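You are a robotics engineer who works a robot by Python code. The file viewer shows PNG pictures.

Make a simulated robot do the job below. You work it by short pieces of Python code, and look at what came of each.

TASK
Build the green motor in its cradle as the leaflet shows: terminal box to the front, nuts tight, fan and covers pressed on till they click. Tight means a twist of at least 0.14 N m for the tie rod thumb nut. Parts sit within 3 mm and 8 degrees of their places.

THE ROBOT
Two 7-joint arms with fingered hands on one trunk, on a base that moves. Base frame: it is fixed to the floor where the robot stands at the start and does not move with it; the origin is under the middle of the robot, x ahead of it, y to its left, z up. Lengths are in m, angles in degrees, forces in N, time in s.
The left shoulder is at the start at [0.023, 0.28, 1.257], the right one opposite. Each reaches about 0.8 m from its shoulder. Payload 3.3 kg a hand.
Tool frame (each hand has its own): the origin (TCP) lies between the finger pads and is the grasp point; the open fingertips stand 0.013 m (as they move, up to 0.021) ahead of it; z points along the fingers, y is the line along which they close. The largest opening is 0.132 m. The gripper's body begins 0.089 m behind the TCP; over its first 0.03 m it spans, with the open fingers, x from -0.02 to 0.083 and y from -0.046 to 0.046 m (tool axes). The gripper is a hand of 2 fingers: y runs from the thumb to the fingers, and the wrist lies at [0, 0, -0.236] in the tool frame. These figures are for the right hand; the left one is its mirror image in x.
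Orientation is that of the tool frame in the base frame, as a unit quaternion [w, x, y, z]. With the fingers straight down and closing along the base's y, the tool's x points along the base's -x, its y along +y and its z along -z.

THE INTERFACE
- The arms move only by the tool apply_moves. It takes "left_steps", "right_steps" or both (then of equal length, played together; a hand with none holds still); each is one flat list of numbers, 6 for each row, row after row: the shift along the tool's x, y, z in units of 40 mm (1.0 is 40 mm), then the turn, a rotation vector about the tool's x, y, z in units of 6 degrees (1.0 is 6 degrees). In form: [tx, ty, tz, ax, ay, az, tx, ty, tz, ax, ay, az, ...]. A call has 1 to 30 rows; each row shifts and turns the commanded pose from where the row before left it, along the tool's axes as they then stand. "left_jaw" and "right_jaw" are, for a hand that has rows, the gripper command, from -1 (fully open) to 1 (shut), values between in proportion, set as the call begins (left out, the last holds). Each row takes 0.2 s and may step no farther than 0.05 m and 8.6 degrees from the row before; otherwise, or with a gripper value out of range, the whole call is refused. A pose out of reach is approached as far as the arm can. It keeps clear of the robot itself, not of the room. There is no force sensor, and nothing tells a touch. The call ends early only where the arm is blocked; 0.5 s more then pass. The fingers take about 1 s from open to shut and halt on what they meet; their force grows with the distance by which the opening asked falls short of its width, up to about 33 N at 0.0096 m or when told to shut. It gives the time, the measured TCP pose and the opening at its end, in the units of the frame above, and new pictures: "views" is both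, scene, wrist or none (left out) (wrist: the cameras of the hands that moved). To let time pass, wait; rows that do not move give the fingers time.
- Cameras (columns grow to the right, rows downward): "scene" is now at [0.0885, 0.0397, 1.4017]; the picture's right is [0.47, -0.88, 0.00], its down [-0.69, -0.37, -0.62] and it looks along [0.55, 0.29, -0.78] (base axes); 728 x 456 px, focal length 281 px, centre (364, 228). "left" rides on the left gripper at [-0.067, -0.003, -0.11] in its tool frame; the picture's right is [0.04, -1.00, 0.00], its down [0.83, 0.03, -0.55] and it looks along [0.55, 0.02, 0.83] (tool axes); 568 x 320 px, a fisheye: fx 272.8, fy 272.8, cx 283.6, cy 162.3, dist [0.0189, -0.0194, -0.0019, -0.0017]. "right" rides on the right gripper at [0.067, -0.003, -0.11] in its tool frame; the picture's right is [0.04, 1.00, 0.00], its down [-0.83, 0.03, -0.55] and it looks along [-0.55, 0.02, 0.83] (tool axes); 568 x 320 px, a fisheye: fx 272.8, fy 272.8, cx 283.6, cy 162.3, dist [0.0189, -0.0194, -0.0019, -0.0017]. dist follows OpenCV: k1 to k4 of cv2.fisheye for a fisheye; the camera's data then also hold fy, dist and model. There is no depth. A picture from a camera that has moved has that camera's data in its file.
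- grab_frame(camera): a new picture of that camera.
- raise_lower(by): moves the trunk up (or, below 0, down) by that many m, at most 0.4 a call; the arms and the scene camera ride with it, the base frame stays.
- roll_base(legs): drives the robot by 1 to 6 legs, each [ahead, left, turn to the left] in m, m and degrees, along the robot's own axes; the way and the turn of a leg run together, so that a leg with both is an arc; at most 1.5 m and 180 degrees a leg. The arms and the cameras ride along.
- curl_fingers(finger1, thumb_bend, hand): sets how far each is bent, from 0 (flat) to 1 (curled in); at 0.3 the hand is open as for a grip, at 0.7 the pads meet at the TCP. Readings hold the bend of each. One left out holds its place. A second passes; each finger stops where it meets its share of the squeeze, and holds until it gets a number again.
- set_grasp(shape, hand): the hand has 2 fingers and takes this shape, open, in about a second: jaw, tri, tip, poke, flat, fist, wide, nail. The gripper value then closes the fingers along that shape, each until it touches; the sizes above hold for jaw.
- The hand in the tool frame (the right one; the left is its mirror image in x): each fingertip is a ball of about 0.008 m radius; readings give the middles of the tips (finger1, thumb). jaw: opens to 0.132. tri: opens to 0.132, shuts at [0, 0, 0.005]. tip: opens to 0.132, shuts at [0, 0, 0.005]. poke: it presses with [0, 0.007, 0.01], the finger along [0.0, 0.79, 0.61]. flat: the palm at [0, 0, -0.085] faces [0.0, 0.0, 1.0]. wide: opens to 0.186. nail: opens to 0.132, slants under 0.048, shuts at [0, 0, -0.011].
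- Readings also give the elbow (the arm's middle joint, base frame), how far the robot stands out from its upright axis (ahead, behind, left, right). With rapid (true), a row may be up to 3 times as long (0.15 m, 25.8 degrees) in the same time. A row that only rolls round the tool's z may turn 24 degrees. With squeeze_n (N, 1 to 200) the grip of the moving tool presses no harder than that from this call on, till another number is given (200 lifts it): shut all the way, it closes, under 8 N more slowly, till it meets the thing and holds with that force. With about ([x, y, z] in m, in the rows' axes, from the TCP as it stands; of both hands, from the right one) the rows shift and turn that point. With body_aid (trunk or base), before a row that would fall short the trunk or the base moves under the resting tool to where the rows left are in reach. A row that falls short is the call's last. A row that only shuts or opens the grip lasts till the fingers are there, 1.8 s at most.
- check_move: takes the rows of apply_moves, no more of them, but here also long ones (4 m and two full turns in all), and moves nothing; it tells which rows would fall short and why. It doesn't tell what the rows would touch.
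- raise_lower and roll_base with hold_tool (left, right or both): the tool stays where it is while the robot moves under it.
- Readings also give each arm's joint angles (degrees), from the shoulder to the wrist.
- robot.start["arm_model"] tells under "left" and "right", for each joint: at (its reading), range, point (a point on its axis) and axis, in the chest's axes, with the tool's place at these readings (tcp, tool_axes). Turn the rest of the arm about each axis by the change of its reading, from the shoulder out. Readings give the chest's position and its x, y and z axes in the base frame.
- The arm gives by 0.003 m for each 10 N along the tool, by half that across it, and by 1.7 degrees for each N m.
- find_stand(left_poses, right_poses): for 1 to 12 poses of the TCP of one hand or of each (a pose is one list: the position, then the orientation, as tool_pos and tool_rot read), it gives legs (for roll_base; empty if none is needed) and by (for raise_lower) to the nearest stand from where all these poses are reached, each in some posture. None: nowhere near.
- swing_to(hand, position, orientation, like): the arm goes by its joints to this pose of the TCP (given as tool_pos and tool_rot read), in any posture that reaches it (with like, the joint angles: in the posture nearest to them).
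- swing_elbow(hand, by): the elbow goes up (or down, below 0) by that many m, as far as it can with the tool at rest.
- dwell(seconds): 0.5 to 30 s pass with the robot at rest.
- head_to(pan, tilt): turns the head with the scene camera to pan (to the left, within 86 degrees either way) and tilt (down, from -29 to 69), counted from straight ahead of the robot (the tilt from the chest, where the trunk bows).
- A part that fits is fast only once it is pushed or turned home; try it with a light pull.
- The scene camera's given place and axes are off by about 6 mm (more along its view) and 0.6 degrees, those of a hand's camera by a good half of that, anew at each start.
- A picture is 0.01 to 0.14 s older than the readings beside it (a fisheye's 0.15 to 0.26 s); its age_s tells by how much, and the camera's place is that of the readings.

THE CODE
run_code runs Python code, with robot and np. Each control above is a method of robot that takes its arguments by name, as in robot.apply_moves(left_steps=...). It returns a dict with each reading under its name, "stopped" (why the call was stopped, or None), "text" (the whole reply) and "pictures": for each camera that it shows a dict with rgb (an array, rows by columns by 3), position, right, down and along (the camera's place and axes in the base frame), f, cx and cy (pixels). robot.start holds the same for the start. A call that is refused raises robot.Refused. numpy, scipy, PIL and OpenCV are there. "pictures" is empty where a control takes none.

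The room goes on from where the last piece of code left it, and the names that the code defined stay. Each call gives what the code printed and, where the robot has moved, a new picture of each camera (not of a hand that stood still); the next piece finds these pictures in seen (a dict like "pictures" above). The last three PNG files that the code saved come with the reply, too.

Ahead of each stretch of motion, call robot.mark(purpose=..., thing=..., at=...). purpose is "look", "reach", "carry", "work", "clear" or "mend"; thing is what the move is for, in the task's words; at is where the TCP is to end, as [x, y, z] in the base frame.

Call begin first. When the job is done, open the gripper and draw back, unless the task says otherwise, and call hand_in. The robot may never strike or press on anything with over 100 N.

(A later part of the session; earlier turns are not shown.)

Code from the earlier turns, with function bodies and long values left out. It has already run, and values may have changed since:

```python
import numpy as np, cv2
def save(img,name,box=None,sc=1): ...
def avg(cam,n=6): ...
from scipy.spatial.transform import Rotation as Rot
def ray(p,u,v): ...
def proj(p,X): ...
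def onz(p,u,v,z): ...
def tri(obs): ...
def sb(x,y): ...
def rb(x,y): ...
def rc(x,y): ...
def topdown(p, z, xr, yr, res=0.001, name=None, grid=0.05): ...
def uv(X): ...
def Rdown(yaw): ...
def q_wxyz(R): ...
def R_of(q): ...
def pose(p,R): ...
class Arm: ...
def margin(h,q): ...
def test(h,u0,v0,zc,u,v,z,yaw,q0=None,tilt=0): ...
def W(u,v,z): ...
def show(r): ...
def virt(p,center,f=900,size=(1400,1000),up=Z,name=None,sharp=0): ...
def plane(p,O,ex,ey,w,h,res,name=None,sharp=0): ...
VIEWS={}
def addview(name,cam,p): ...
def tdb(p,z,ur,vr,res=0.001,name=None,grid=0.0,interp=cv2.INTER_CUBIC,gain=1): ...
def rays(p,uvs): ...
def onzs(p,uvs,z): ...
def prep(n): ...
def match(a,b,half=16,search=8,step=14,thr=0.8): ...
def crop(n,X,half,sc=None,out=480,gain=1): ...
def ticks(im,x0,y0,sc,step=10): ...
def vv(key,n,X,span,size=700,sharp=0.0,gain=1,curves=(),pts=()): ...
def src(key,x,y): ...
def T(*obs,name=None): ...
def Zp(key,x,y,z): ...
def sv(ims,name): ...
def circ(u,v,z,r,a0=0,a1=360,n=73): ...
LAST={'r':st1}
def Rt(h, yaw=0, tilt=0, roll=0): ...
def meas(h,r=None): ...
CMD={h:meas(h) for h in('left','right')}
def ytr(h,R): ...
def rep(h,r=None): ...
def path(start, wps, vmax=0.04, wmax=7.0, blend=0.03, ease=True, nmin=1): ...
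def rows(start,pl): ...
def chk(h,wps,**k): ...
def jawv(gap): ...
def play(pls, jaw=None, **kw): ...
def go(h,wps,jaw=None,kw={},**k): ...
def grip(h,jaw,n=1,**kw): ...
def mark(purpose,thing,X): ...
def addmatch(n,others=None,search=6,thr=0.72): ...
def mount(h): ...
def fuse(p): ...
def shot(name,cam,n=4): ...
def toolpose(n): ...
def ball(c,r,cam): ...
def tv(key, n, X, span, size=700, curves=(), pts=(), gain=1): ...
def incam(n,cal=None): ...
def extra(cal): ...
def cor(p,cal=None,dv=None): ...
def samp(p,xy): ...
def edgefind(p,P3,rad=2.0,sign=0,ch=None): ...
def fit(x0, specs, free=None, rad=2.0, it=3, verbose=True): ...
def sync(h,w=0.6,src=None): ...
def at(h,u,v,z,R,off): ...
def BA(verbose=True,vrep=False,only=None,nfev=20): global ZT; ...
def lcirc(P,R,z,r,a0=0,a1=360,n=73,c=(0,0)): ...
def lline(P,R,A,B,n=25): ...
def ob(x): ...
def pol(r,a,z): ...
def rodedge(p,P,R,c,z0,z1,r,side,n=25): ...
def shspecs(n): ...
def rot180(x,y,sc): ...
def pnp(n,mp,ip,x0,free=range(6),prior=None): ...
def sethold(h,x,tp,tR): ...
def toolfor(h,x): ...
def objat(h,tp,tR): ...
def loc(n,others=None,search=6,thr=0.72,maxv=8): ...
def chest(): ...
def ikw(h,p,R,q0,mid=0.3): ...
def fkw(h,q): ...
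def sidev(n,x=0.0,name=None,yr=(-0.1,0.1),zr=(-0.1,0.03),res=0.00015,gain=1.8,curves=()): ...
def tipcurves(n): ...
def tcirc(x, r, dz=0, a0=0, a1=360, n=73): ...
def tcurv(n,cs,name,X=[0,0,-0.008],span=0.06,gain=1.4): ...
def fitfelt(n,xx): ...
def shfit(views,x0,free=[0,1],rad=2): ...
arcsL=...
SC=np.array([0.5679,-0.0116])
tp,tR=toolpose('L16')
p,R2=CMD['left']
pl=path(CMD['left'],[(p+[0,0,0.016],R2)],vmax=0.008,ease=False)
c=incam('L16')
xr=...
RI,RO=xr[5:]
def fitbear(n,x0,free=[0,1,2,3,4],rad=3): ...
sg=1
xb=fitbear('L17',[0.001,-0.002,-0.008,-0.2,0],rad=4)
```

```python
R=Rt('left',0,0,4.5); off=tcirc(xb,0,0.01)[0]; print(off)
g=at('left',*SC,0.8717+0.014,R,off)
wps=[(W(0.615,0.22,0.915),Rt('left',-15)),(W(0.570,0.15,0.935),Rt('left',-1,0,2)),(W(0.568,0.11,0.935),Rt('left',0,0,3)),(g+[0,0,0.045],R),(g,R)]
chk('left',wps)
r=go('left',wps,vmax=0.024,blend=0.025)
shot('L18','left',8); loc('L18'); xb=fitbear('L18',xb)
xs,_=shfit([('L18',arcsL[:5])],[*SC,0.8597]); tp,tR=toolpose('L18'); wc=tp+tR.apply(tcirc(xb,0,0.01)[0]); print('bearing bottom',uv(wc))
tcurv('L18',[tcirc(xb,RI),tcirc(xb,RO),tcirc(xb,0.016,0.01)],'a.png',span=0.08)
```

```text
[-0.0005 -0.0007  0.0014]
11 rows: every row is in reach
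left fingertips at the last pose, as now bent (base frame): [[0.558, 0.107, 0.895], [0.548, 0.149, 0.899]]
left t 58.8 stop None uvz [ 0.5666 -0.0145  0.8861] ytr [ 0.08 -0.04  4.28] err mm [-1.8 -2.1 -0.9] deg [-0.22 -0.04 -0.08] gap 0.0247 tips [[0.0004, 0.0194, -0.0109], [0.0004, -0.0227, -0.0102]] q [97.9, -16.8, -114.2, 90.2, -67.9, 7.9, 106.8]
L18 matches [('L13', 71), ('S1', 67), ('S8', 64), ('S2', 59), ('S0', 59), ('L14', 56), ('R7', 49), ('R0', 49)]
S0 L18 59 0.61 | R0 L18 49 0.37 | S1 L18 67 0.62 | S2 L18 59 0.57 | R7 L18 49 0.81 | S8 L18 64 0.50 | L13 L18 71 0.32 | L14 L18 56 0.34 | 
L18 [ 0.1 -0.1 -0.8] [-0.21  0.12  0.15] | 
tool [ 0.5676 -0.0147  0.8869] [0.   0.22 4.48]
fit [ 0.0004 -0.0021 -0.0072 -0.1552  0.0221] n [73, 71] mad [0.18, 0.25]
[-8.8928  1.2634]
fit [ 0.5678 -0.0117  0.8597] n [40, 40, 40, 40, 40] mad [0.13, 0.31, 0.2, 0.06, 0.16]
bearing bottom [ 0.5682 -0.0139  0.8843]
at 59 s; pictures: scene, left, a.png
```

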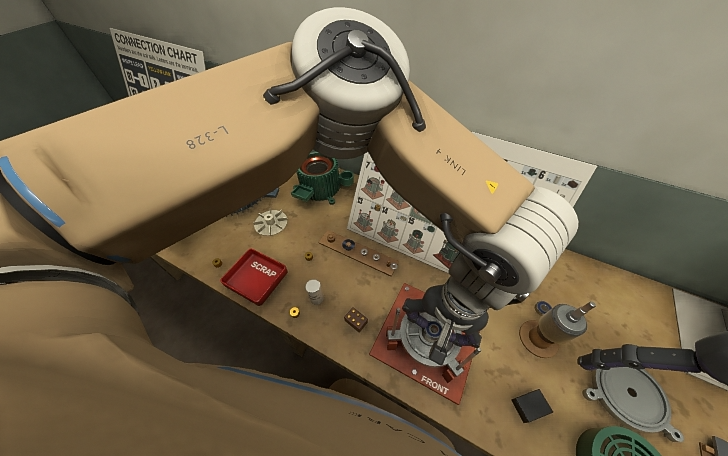

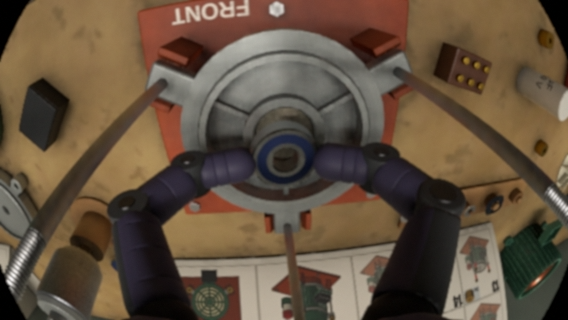

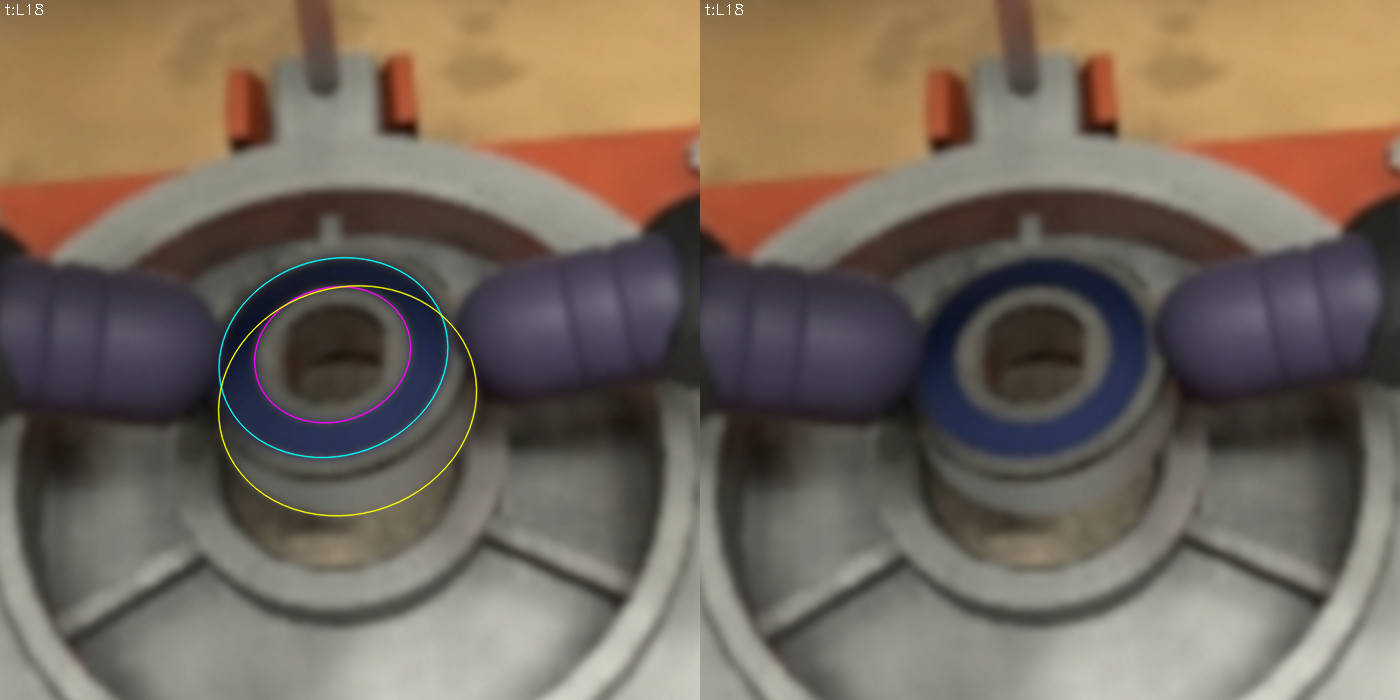

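```python
CMD['left']=(tp,CMD['left'][1]); p,R=CMD['left']
d=W(*SC,0)-wc+W(0.0002,0,0); d[2]=0
r=go('left',[(p+d+[0,0,-0.006],R),(p+d+[0,0,-0.0148],R)],vmax=0.004,blend=0.001)
shot('L19','left',8); loc('L19'); xb=fitbear('L19',xb)
xs,_=shfit([('L19',arcsL[:5])],[*SC,0.8597]); tp,tR=toolpose('L19'); wc=tp+tR.apply(tcirc(xb,0,0.01)[0]); print('bearing bottom',uv(wc))
tcurv('L19',[tcirc(xb,RI),tcirc(xb,RO),tcirc(xb,0.016,0.01)],'a.png',span=0.08)
```

```text
left t 61.0 stop None uvz [ 0.5679 -0.0116  0.8705] ytr [0.08 0.08 4.27] err mm [ 0.4  0.7 -1.6] deg [-0.23  0.07 -0.08] gap 0.0248 tips [[0.0002, 0.0199, -0.0106], [0.0, -0.022, -0.0111]] q [95.7, -16.7, -115.9, 89.5, -66.8, 6.0, 106.1]
L19 matches [('L18', 70), ('S0', 62), ('L13', 61), ('S1', 59), ('S8', 58), ('L14', 57), ('S2', 55), ('S6', 51)]
S0 L19 62 0.53 | S1 L19 59 0.58 | S2 L19 55 0.52 | S6 L19 51 0.53 | S8 L19 58 0.52 | L13 L19 61 0.42 | L14 L19 57 0.48 | L18 L19 70 0.37 | 
L19 [-0.9 -0.3 -0.8] [-0.18  0.08  0.11] | 
tool [ 0.5676 -0.0124  0.8715] [0.02 0.24 4.41]
fit [ 0.0003 -0.0019 -0.0072 -0.1524  0.0201] n [73, 73] mad [0.24, 0.25]
[-8.7336  1.1526]
fit [ 0.5679 -0.0116  0.8597] n [40, 40, 40, 38, 37] mad [0.08, 0.19, 0.18, 0.06, 0.17]
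bearing bottom [ 0.5682 -0.0118  0.8689]
at 61 s; pictures: scene, left, a.png
```

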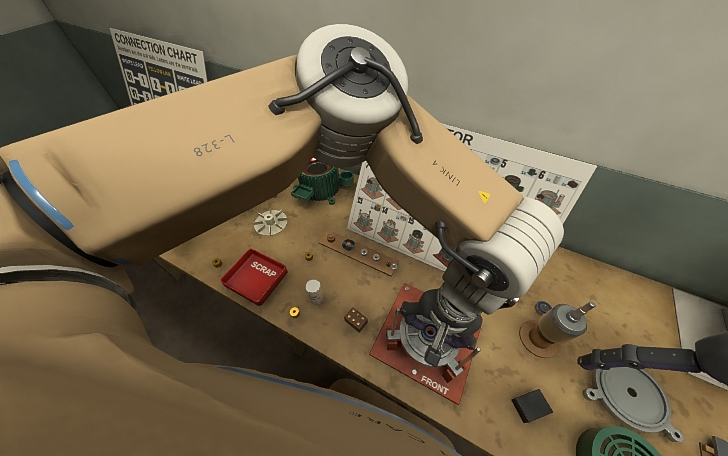

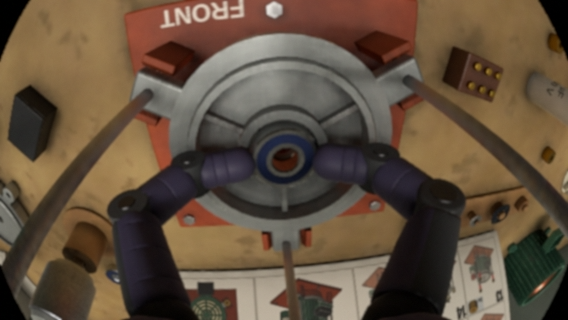

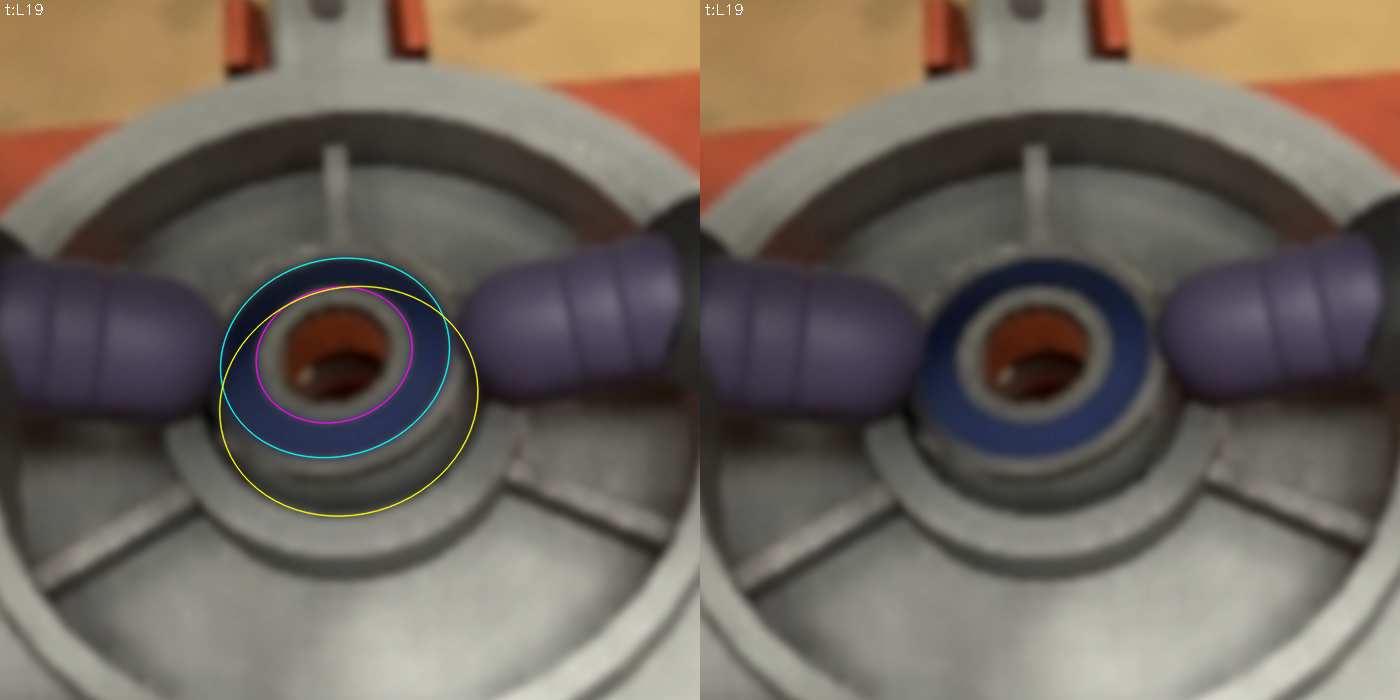

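```python
mark('clear','bearing',W(0.568,0.12,0.935))
r=grip('left',jawv(0.044),squeeze_n=200)
shot('L20','left',8); loc('L20'); tp,tR=toolpose('L20')
x0=np.r_[tR.inv().apply(W(*SC,0.877)-tp),np.radians(-4.4),0]
xb=fitbear('L20',x0); print('top',uv(tp+tR.apply(xb[:3])),'axis',uv(tR.apply(Rot.from_rotvec([xb[3],xb[4],0]).apply([0,0,-1]))))
tcurv('L20',[tcirc(xb,RI),tcirc(xb,RO)],'a.png',span=0.08)
```

```text
left t 62.2 stop None uvz [ 0.5679 -0.0115  0.8708] ytr [0.08 0.08 4.27] err mm [ 0.4  0.9 -1.3] deg [-0.23  0.07 -0.08] gap 0.0426 tips [[0.0005, 0.0307, -0.0109], [-0.0002, -0.031, -0.0115]] q [95.8, -16.6, -115.9, 89.6, -66.8, 6.0, 106.1]
L20 matches [('L19', 73), ('L18', 67), ('L13', 66), ('L14', 65), ('S0', 56), ('S8', 55), ('R7', 53), ('S2', 52)]
S0 L20 56 0.73 | S2 L20 52 0.51 | R7 L20 53 0.73 | S8 L20 55 0.54 | L13 L20 66 0.45 | L14 L20 65 0.36 | L18 L20 67 0.48 | L19 L20 73 0.34 | 
L20 [ 0.8 -0.8 -0.5] [-0.17  0.06  0.09] | 
tool [ 0.5673 -0.0106  0.8714] [0.04 0.23 4.36]
fit [ 0.0003 -0.0004 -0.0051 -0.0827 -0.0168] n [73, 73] mad [0.18, 0.17]
[-4.7393 -0.9617]
top [ 0.5676 -0.0106  0.8766] axis [0.0128 0.0066 0.9999]
at 62 s; pictures: scene, left, a.png
```

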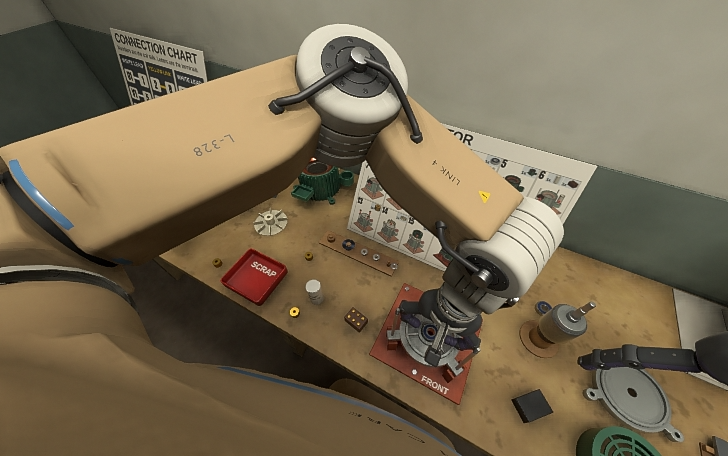

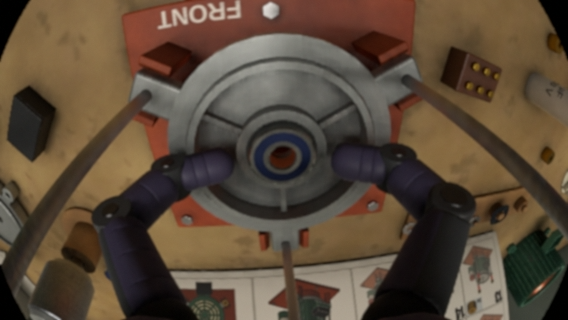

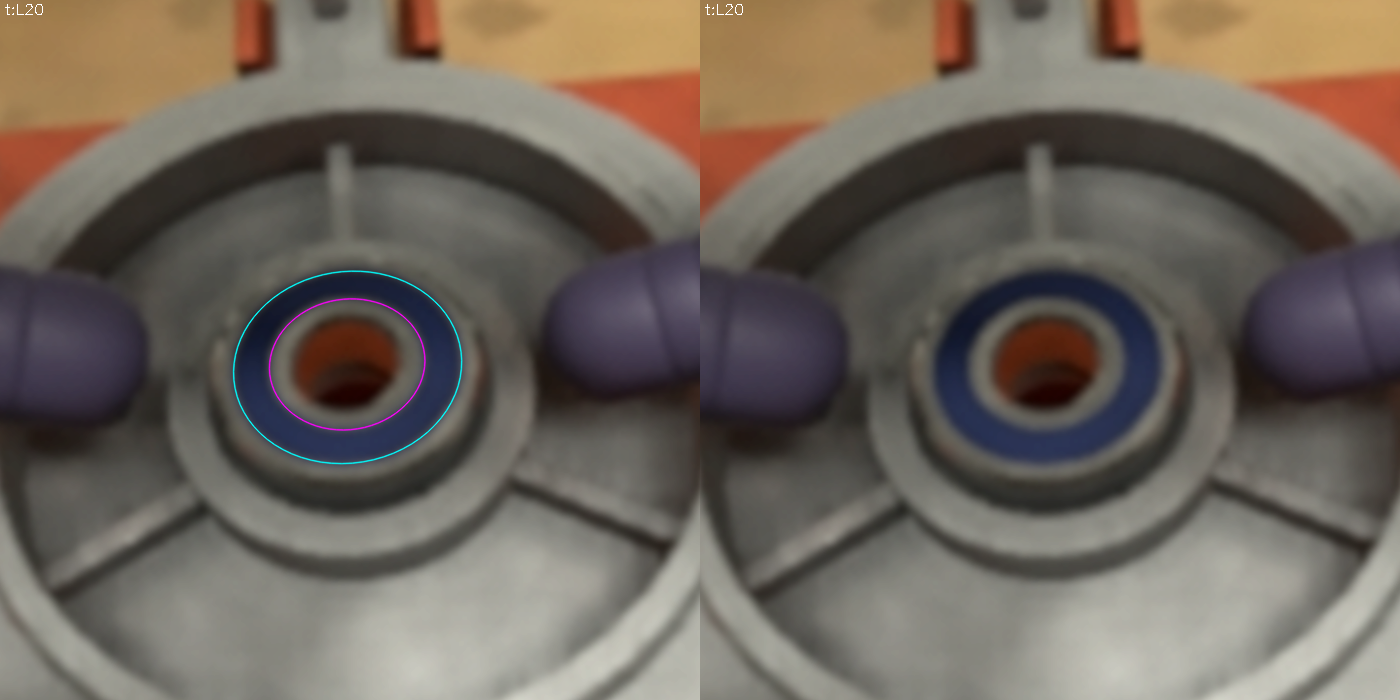

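```python
xs,_=shfit([('L20',arcsL[:5])],[*SC,0.8597])
X=W(0.83,0.415,0.865)
sv([vv('a','L9',X,0.22,gain=1.6),vv('b','L12',X,0.22,gain=1.6)],'a.png')
sv([vv('c','S8',X,0.22,gain=1.6),vv('d','R7',X,0.22,gain=1.6)],'b.png')
sv([vv('e','R1',X,0.22,gain=1.6),vv('f','L10',X,0.22,gain=1.6)],'c.png')
```

```text
fit [ 0.5676 -0.0105  0.8597] n [40, 40, 40, 34, 30] mad [0.18, 0.17, 0.2, 0.17, 0.31]
at 62 s; pictures: a.png, b.png, c.png
```

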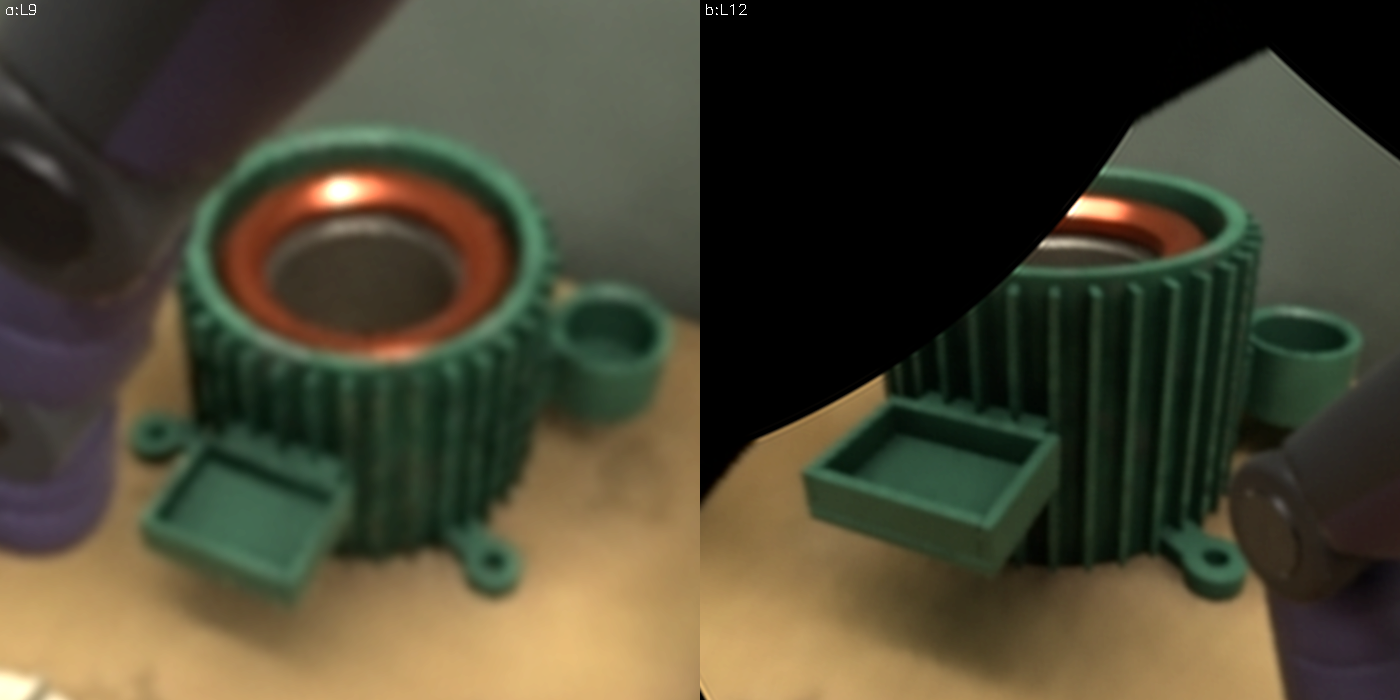

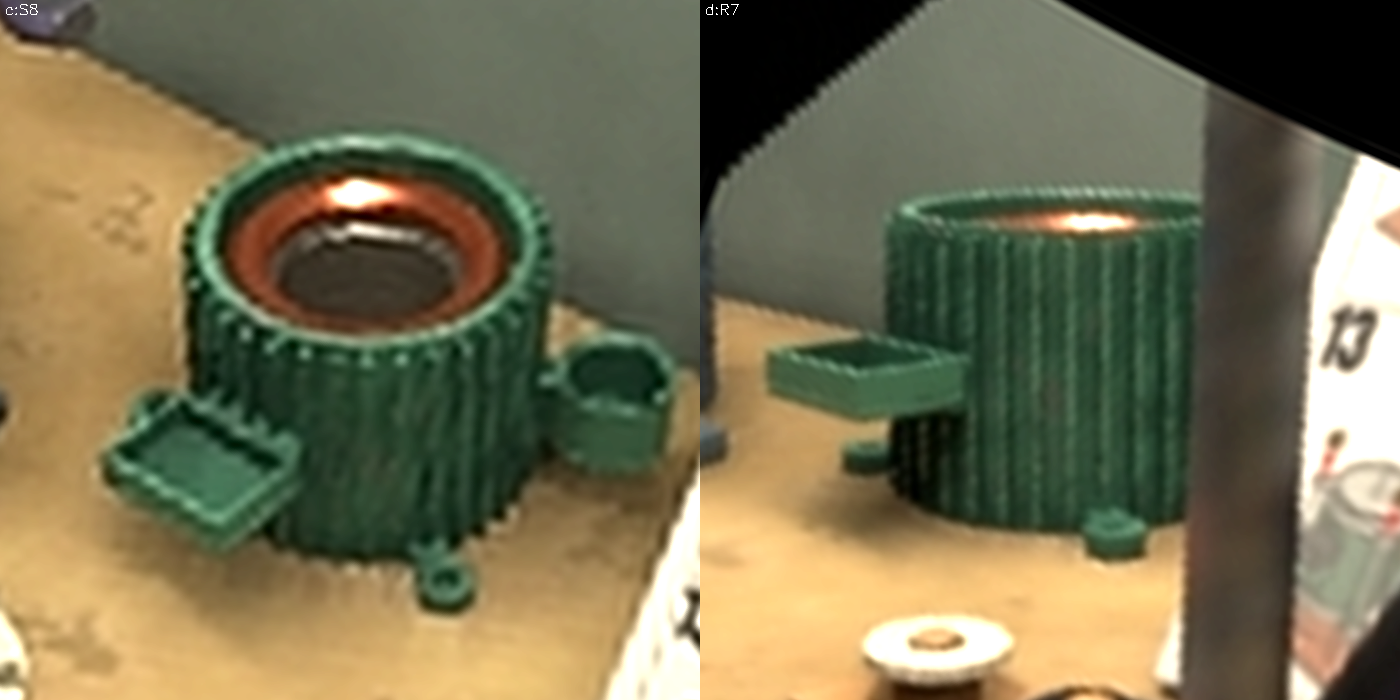

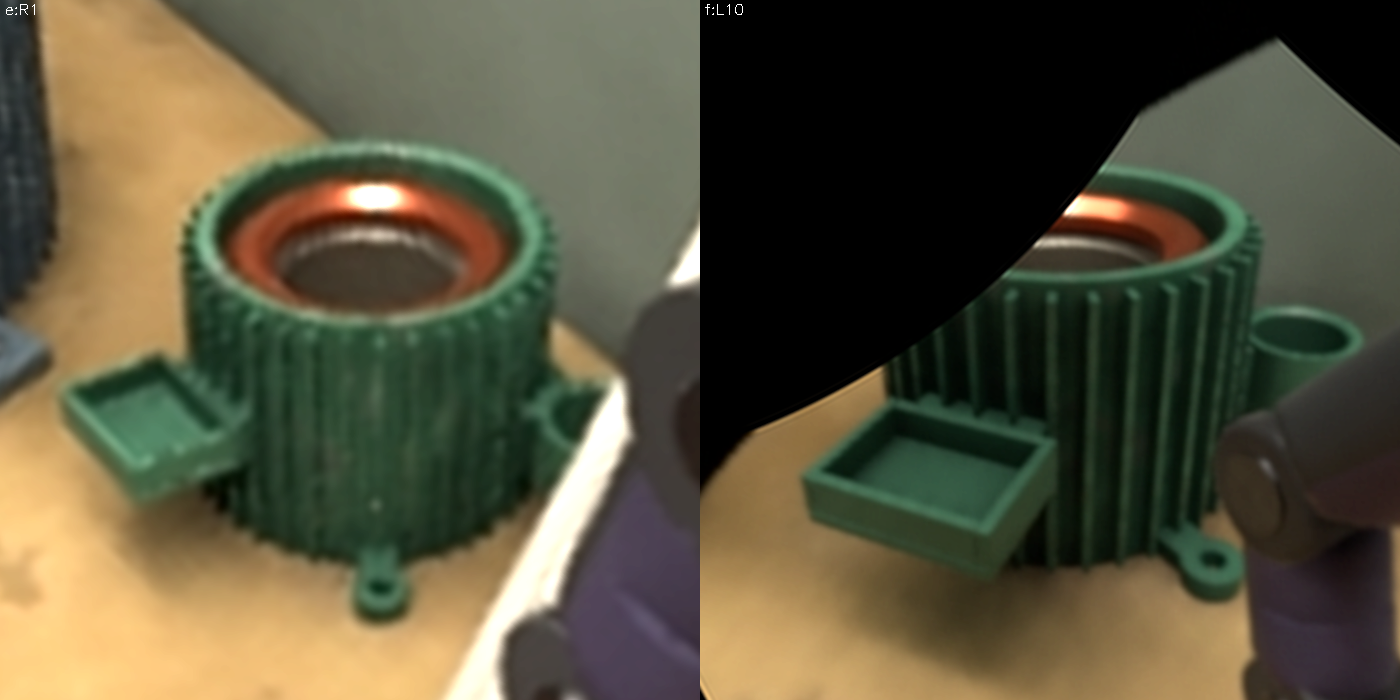

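```python
SC=np.array([0.5676,-0.0105])
print('lug FR',*T(('a',493,561),('b',516,557),('c',446,578),('d',414,520),('e',381,585),('f',514,559)))
print('lug FL',*T(('a',156,430),('d',167,447)))
print('cup',*T(('a',614,326),('b',602,334),('c',618,377),('f',603,332)))
print('box FL',*T(('a',138,521),('b',104,470),('c',100,457),('d',66,348),('e',58,395),('f',102,473)))
print('box FR',*T(('a',297,584),('b',289,533),('c',221,527),('d',158,374),('e',137,474),('f',284,537)))
print('box BR',*T(('a',355,478),('b',362,436),('c',300,452),('d',270,357),('e',248,432),('f',358,440)))
print('box BL',*T(('b',191,399),('c',176,393),('e',160,353),('f',191,403)))
print('box FR bottom',*T(('b',296,576),('d',160,419),('e',140,502),('f',291,578)))
print('top ctr',*T(('a',368,246),('c',368,243),('e',369,234)))
st=fit([0.83,0.415,0.91,0.052,0.046],[(n,lambda x:circ(*x[:4],-40,60),{}) for n in['L9','S8','S1']]+[('R1',lambda x:circ(*x[:4],10,110),{}),('R7',lambda x:circ(*x[:4],40,100),{}),('L12',lambda x:circ(*x[:4],-40,5),{}),('L10',lambda x:circ(*x[:4],-40,5),{})]+[(n,lambda x:circ(*x[:3],x[4],150,260),{}) for n in['L9','S8','R1']],rad=3,it=5)
cs=[circ(*st[:4]),circ(*st[:3],st[4]),circ(*st[:2],0.82,0.057),circ(*st[:2],0.82,0.07)]
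sv([vv('g','L9',X,0.22,gain=1.6,curves=cs),vv('g','L12',X,0.22,gain=1.6,curves=cs)],'a.png')
sv([vv('g','R1',X,0.22,gain=1.6,curves=cs),vv('g','R7',X,0.22,gain=1.6,curves=cs)],'b.png')
```

```text
lug FR [0.8004 0.3516 0.8287] [ 0.   0.1 -0.1  0.6 -0.1 -0.1 -0.1 -0.4  0.1 -0.2  0.1  0.6]
lug FL [0.7997 0.4726 0.8275] [ 0.2 -0.3 -0.2  0.2]
cup [0.8762 0.3442 0.8642] [ 0.1 -0.5  0.2  0.4  0.1 -0.3 -0.4 -0.2]
box FL [0.7389 0.4342 0.8739] [-0.6 -0.3 -1.  -1.2 -0.  -0.4 -0.1 -0.1  0.6  0.6 -1.3 -0.6]
box FR [0.7402 0.3878 0.873 ] [ 0.7 -0.5 -0.3  1.7 -0.2 -0.1 -0.5 -0.3  0.5 -0.2 -0.9  2.1]
box BR [0.7783 0.3891 0.8725] [ 0.3 -0.9  0.8  0.6  0.4  0.3 -0.1 -0.5  0.4  0.5  0.5  1.4]
box BL [0.7738 0.4355 0.8731] [-0.1 -0.6  0.3  0.   0.1 -0.   0.6 -0.2]
box FR bottom [0.7408 0.3882 0.861 ] [ 0.9  0.2 -0.3  0.1  0.1 -0.5  0.1  0.5]
top ctr [0.8338 0.4109 0.9083] [ 0.   0.2  0.  -0.1 -0.  -0.3]
fit [0.8334 0.4125 0.9081 0.048  0.0491] n [73, 73, 73, 73, 73, 73, 73, 62, 57, 68] mad [0.22, 0.11, 0.2, 0.13, 0.06, 0.09, 0.09, 0.23, 0.17, 0.22]
at 62 s; pictures: a.png, b.png
```

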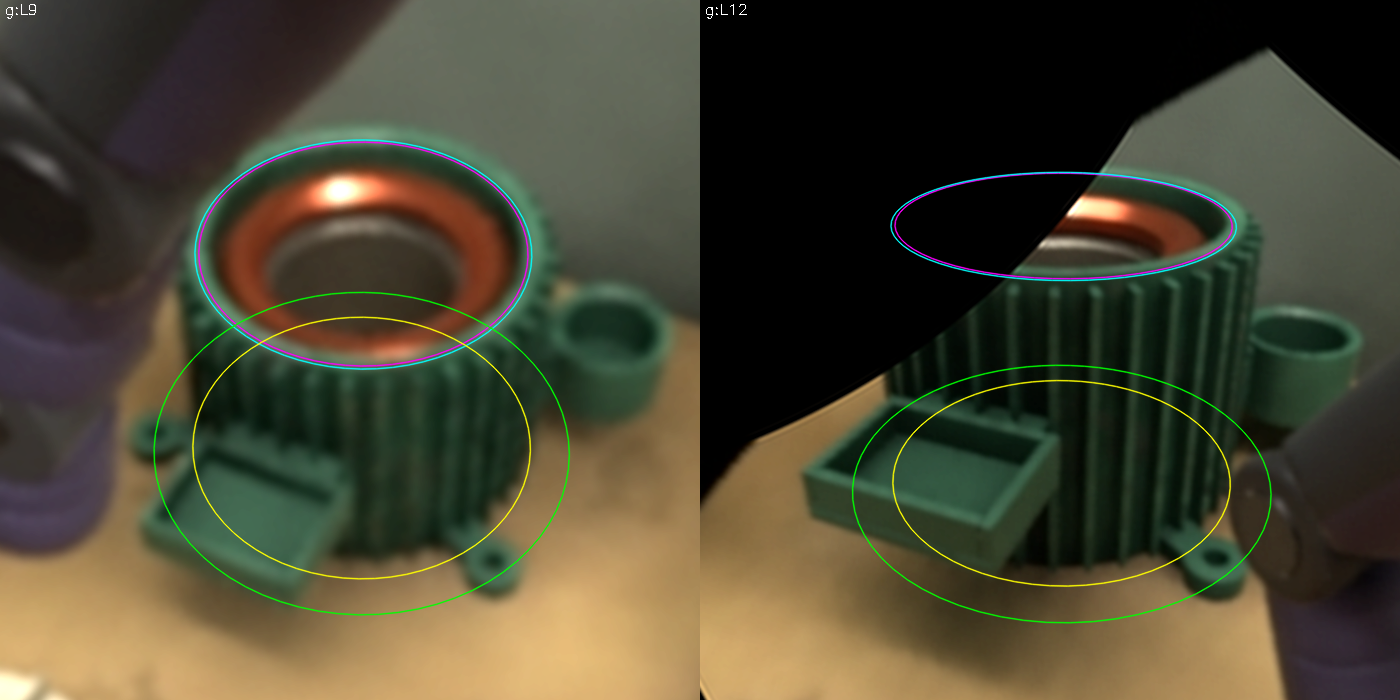

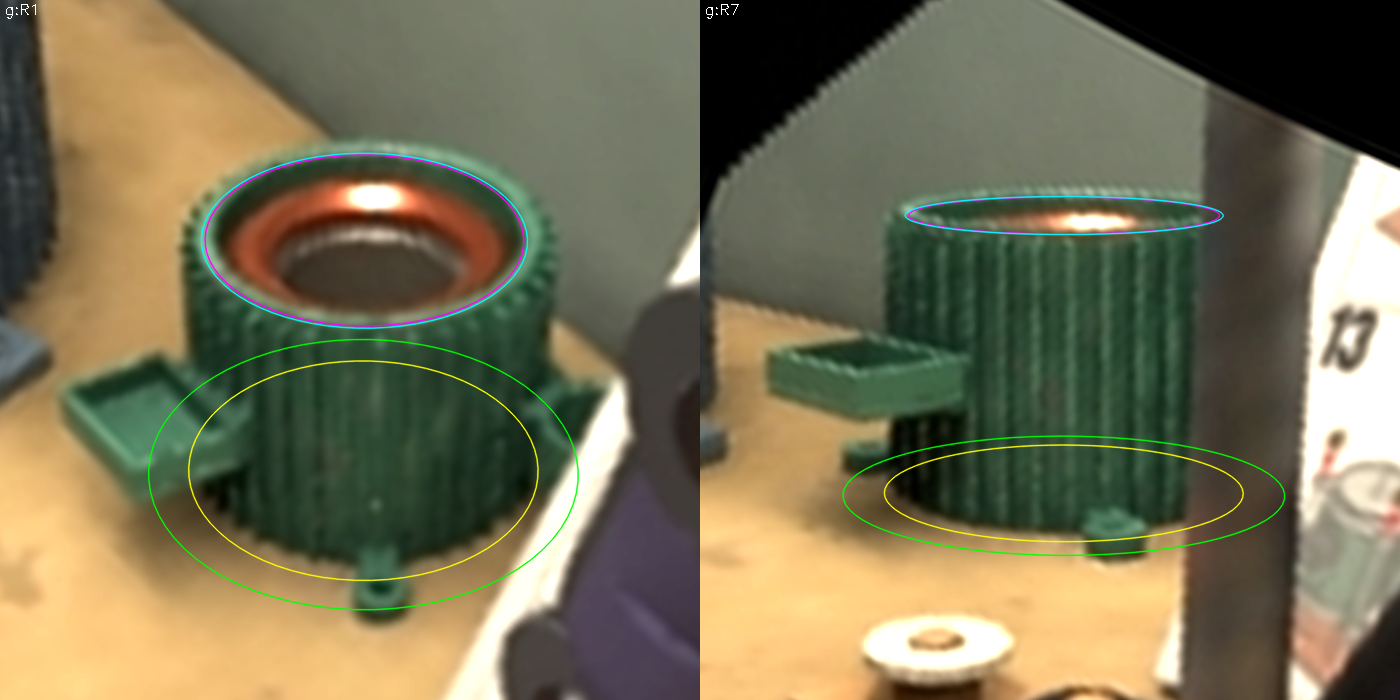

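```python
ST=np.array([0.835,0.412])
CMD['left']=(toolpose('L20')[0],CMD['left'][1])
mark('reach','stator housing',W(*ST,0.893))
R=Rt('left',0); R2=Rt('left',0.3,12)
wps=[(W(0.5676,-0.011,0.93),Rt('left',0,0,1)),(W(0.568,0.13,0.94),R),(W(0.68,0.37,0.975),Rt('left',0,8)),(W(0.79,0.412,0.965),R2)]
chk('left',wps+[(W(*ST,0.94),R2),(W(*ST,0.893),R2)])
r=go('left',wps,vmax=0.035,blend=0.04)
r=robot.set_grasp(shape='jaw',hand='left'); LAST['r']=r; rep('left')
shot('L21','left',8); loc('L21'); shot('S21','scene',3); shot('R21','right',4)
save(VIEWS['L21']['rgb'][::-1,::-1],'a.png',None,2.6)
```

```text
19 rows: every row is in reach
left fingertips at the last pose, as now bent (base frame): [[0.712, 0.576, 0.904], [0.697, 0.635, 0.905]]
left t 66.5 stop None uvz [0.7881 0.4134 0.9665] ytr [ 0.12 11.82  0.12] err mm [-1.9  1.4  1.5] deg [ 0.09 -0.18  0.17] gap 0.0426 tips [[0.0005, 0.0307, -0.0109], [-0.0002, -0.031, -0.0115]] q [108.2, 43.0, -124.2, 69.4, -62.6, 14.0, 28.8]
left t 67.4 stop None uvz [0.7886 0.4135 0.9662] ytr [ 0.24 11.81  0.11] err mm [-1.4  1.5  1.2] deg [ 0.1  -0.19  0.06] gap 0.128 tips [[0.0002, 0.0745, 0.0058], [0.0002, -0.0739, 0.0042]] q [108.2, 43.2, -124.2, 69.7, -62.4, 13.6, 29.0]
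L21 matches [('S6', 37), ('S2', 37), ('S8', 32), ('S1', 31), ('L9', 17), ('S0', 10), ('R0', 8), ('R1', 7)]
S0 L21 10 1.44 | R0 L21 8 1.23 | S1 L21 31 0.59 | R1 L21 7 1.31 | S2 L21 37 0.61 | S6 L21 37 0.73 | S8 L21 32 0.54 | L9 L21 17 0.23 | 
L21 [ 1.2 -0.8 -0.5] [ 0.08 -0.1   0.23] | 
tool [0.7884 0.4143 0.9662] [-0.06 11.82  0.21]
at 67 s; pictures: scene, left, a.png
```

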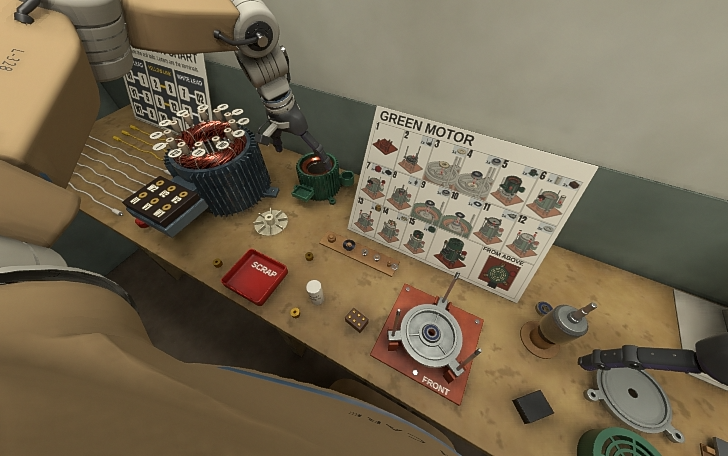

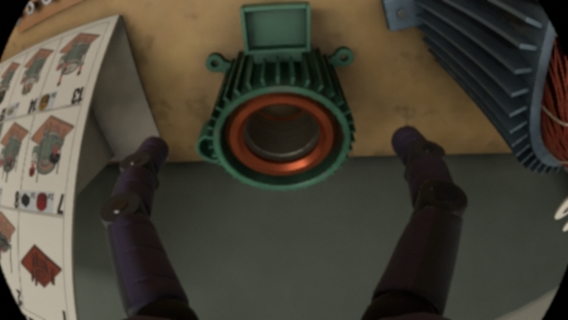

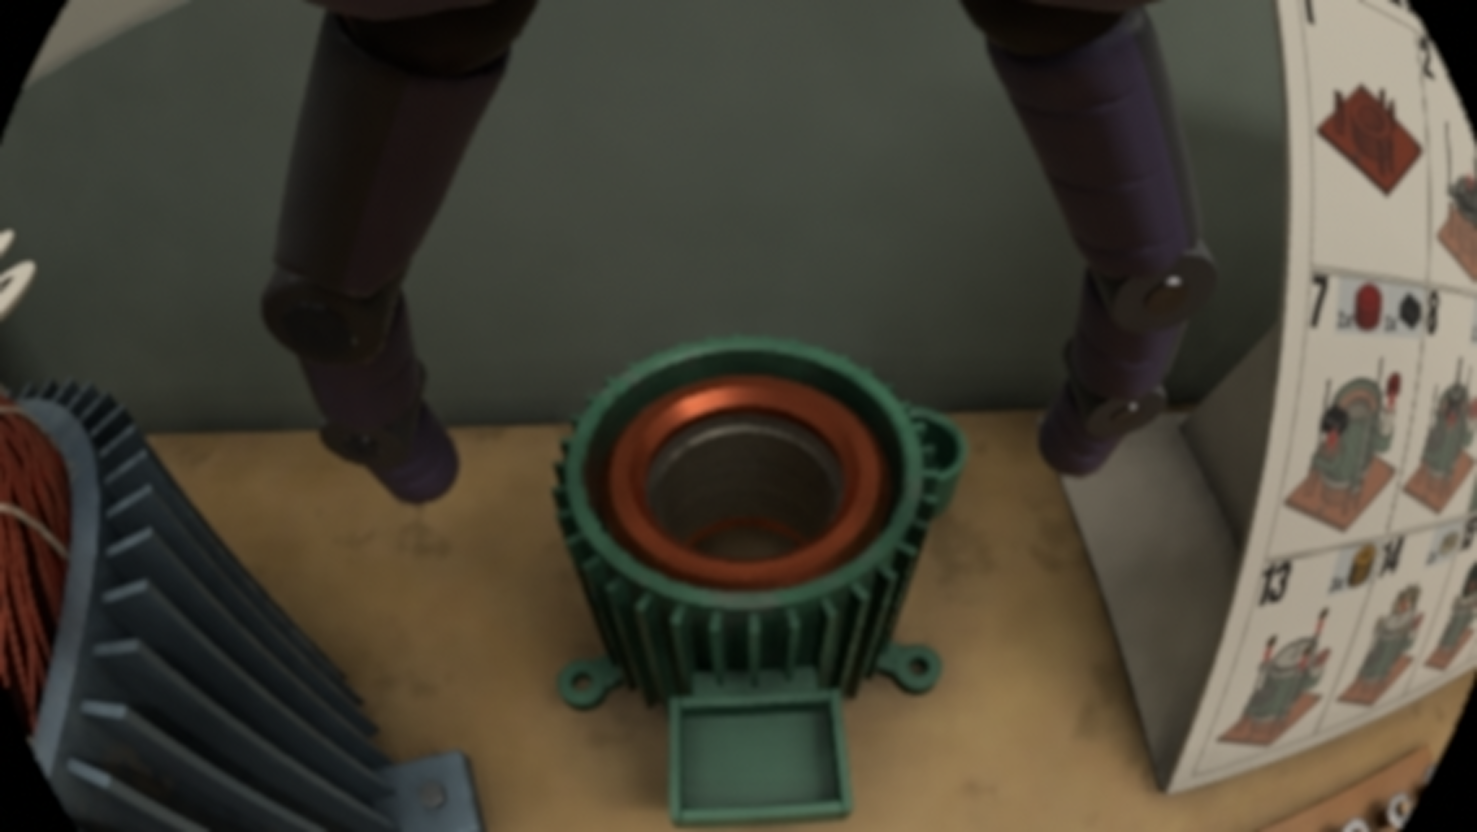

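```python
loc('S21'); loc('R21')
sv([vv('g','L21',W(0.80,0.412,0.85),0.19,size=1000,gain=2)],'a.png')
X=W(*SC,0.92)
sv([vv('h','S21',X,0.22),vv('i','R21',X,0.22)],'b.png')
```

```text
S21 matches [('S8', 815), ('S2', 706), ('S1', 678), ('S6', 625), ('S0', 415), ('R1', 293), ('R8', 276), ('R13', 221)]
S0 S21 80 0.37 | S1 S21 80 0.30 | R1 S21 80 0.38 | S2 S21 80 0.32 | S6 S21 80 0.26 | R8 S21 80 0.48 | S8 S21 80 0.19 | R13 S21 80 0.32 | 
S21 [-0.1  0.1 -0. ] [-0.01 -0.01  0.01] | 
R21 matches [('R8', 603), ('R13', 549), ('S21', 380), ('S8', 360), ('S0', 313), ('S2', 296), ('S1', 288), ('S6', 285)]
S0 R21 80 0.60 | S1 R21 80 0.45 | S2 R21 80 0.44 | S6 R21 80 0.40 | R8 R21 80 0.40 | S8 R21 80 0.45 | R13 R21 80 0.17 | S21 R21 80 0.51 | 
R21 [ 0.5 -0.4  0.1] [-0.03 -0.04  0.  ] | 
tool [ 0.5595 -0.2497  1.0373] [-0.02  0.34  0.07]
at 67 s; pictures: a.png, b.png
```

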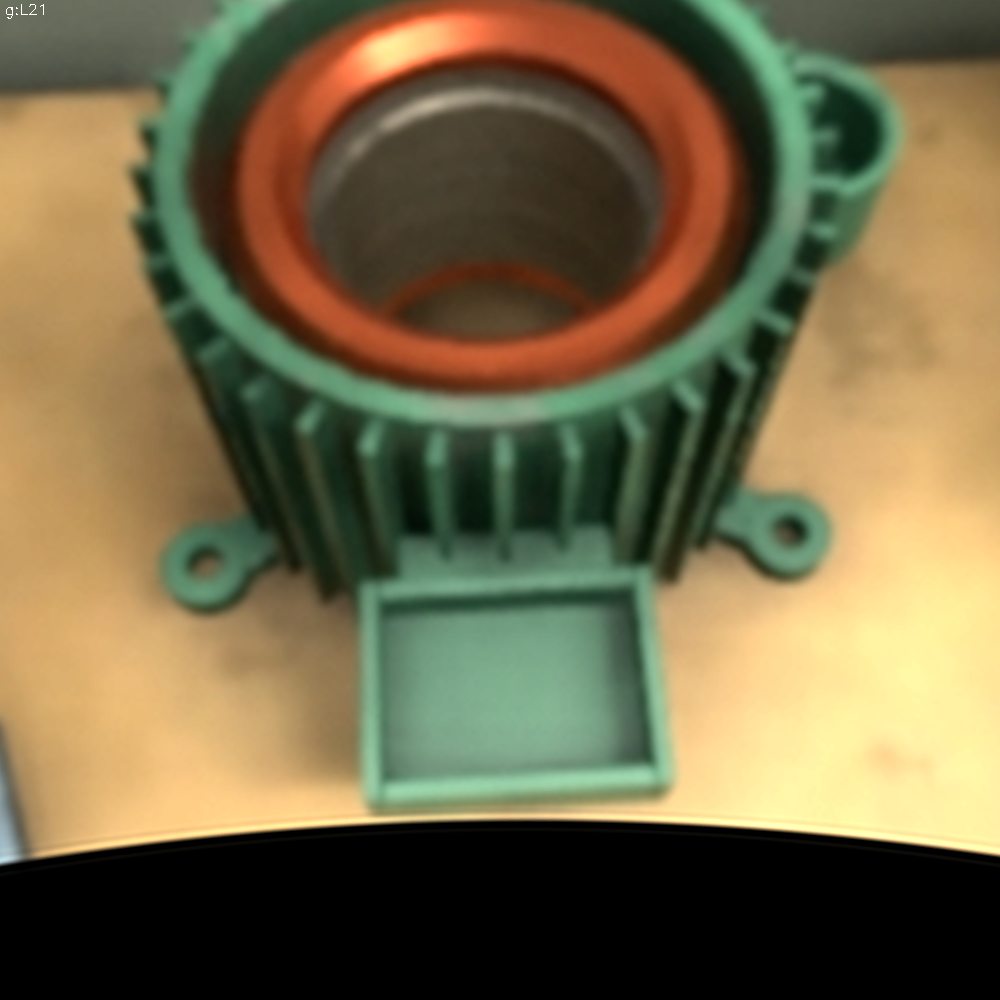

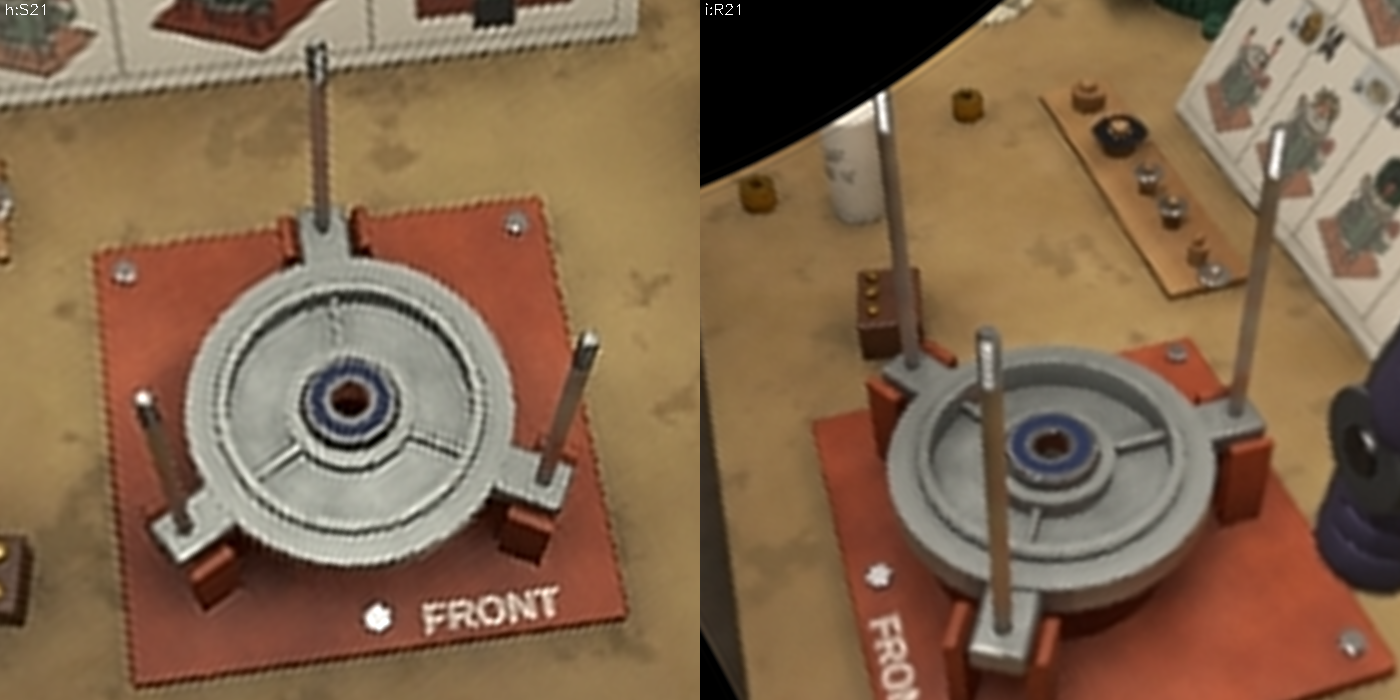

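```python
# x: u,v,z,rx,ry,yaw, H, rin, rout, zl, rh, rl
def stspec(n,full=True,rim=True):
    sp=[]
    if rim: sp+=[(n,lambda x:lcirc(*ob(x),x[6],x[7],-75,75),dict(ch=[0,1,0])),(n,lambda x:lcirc(*ob(x),x[6],x[7],110,250),dict(ch=[-1,1,0]))]
    for a in(120,240):
        c=pol(0.07,a,0)
        sp+=[(n,lambda x,c=c:lcirc(*ob(x),x[9],x[10],0,360,30,c),dict(ch=[-1,1,0])),(n,lambda x,c=c,a=a:lcirc(*ob(x),x[9],x[11],*( (20,130) if a==120 else (230,340)),20,c),dict(ch=[-1,1,0]))]
    return sp
print('lug FL',*T(('a',156,430),('d',167,447),('g',206,563)),'lug FR',*T(('a',493,561),('b',516,557),('e',381,585),('f',514,559),('g',789,530)))
x0=[0.835,0.412,0.82,0,0,0.005,0.09,0.0465,0.052,0.008,0.0035,0.008]
sp=stspec('L21')+stspec('L9')[:2]+stspec('L9')[4:]+stspec('R1')[4:5]+stspec('L12')[4:5]+stspec('L10')[4:5]+[('L12',lambda x:lcirc(*ob(x),x[6],x[7],-40,0),dict(ch=[0,1,0])),('R1',lambda x:lcirc(*ob(x),x[6],x[7],-20,120),dict(ch=[0,1,0])),('S21',lambda x:lcirc(*ob(x),x[6],x[7],-30,100),dict(ch=[0,1,0]))]
xst=fit(x0,sp,free=[0,1,5,6,7,9,10,11],rad=2,it=5)
sv([vv('g2','L21',W(0.81,0.412,0.86),0.19,size=1000,gain=2,curves=[s[1](xst) for s in stspec('L21')])],'a.png')
P,R=ob(xst)
for nm,px in dict(boxFL_in=(385,782),boxFR_in=(652,765),boxBL_in=(381,599),boxBR_in=(634,587),boxFL=(364,800),boxFR=(672,785),boxBL=(360,583),boxBR=(652,568)).items():
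    print(nm,R.inv().apply(W(*Zp('g',*px,0.873))-P))
```

```text
lug FL [0.7996 0.4725 0.8276] [ 0.1 -0.3 -0.2  0.2  0.1  0. ] lug FR [0.8008 0.3519 0.8279] [ 0.1 -0.  -0.1  0.1 -0.  -0.2  0.1  0.2 -0.   0.3]
fit [0.8354 0.4127 0.82   0.     0.     0.0087 0.0881 0.0464 0.052  0.0069 0.0031 0.0087] n [72, 67, 30, 20, 30, 20, 73, 66, 0, 20, 0, 20, 16, 73, 73, 62] mad [0.23, 0.21, 0.26, 0.11, 0.37, 0.09, 0.18, 0.56, None, 0.18, None, 0.36, 0.14, 0.14, 0.22, 0.2]
boxFL_in [-0.0929  0.0207  0.053 ]
boxFR_in [-0.0928 -0.0203  0.053 ]
boxBL_in [-0.063   0.0207  0.053 ]
boxBR_in [-0.0634 -0.0207  0.053 ]
boxFL [-0.0955  0.024   0.053 ]
boxFR [-0.0961 -0.023   0.053 ]
boxBL [-0.06    0.0241  0.053 ]
boxBR [-0.0603 -0.024   0.053 ]
at 67 s; pictures: a.png
```

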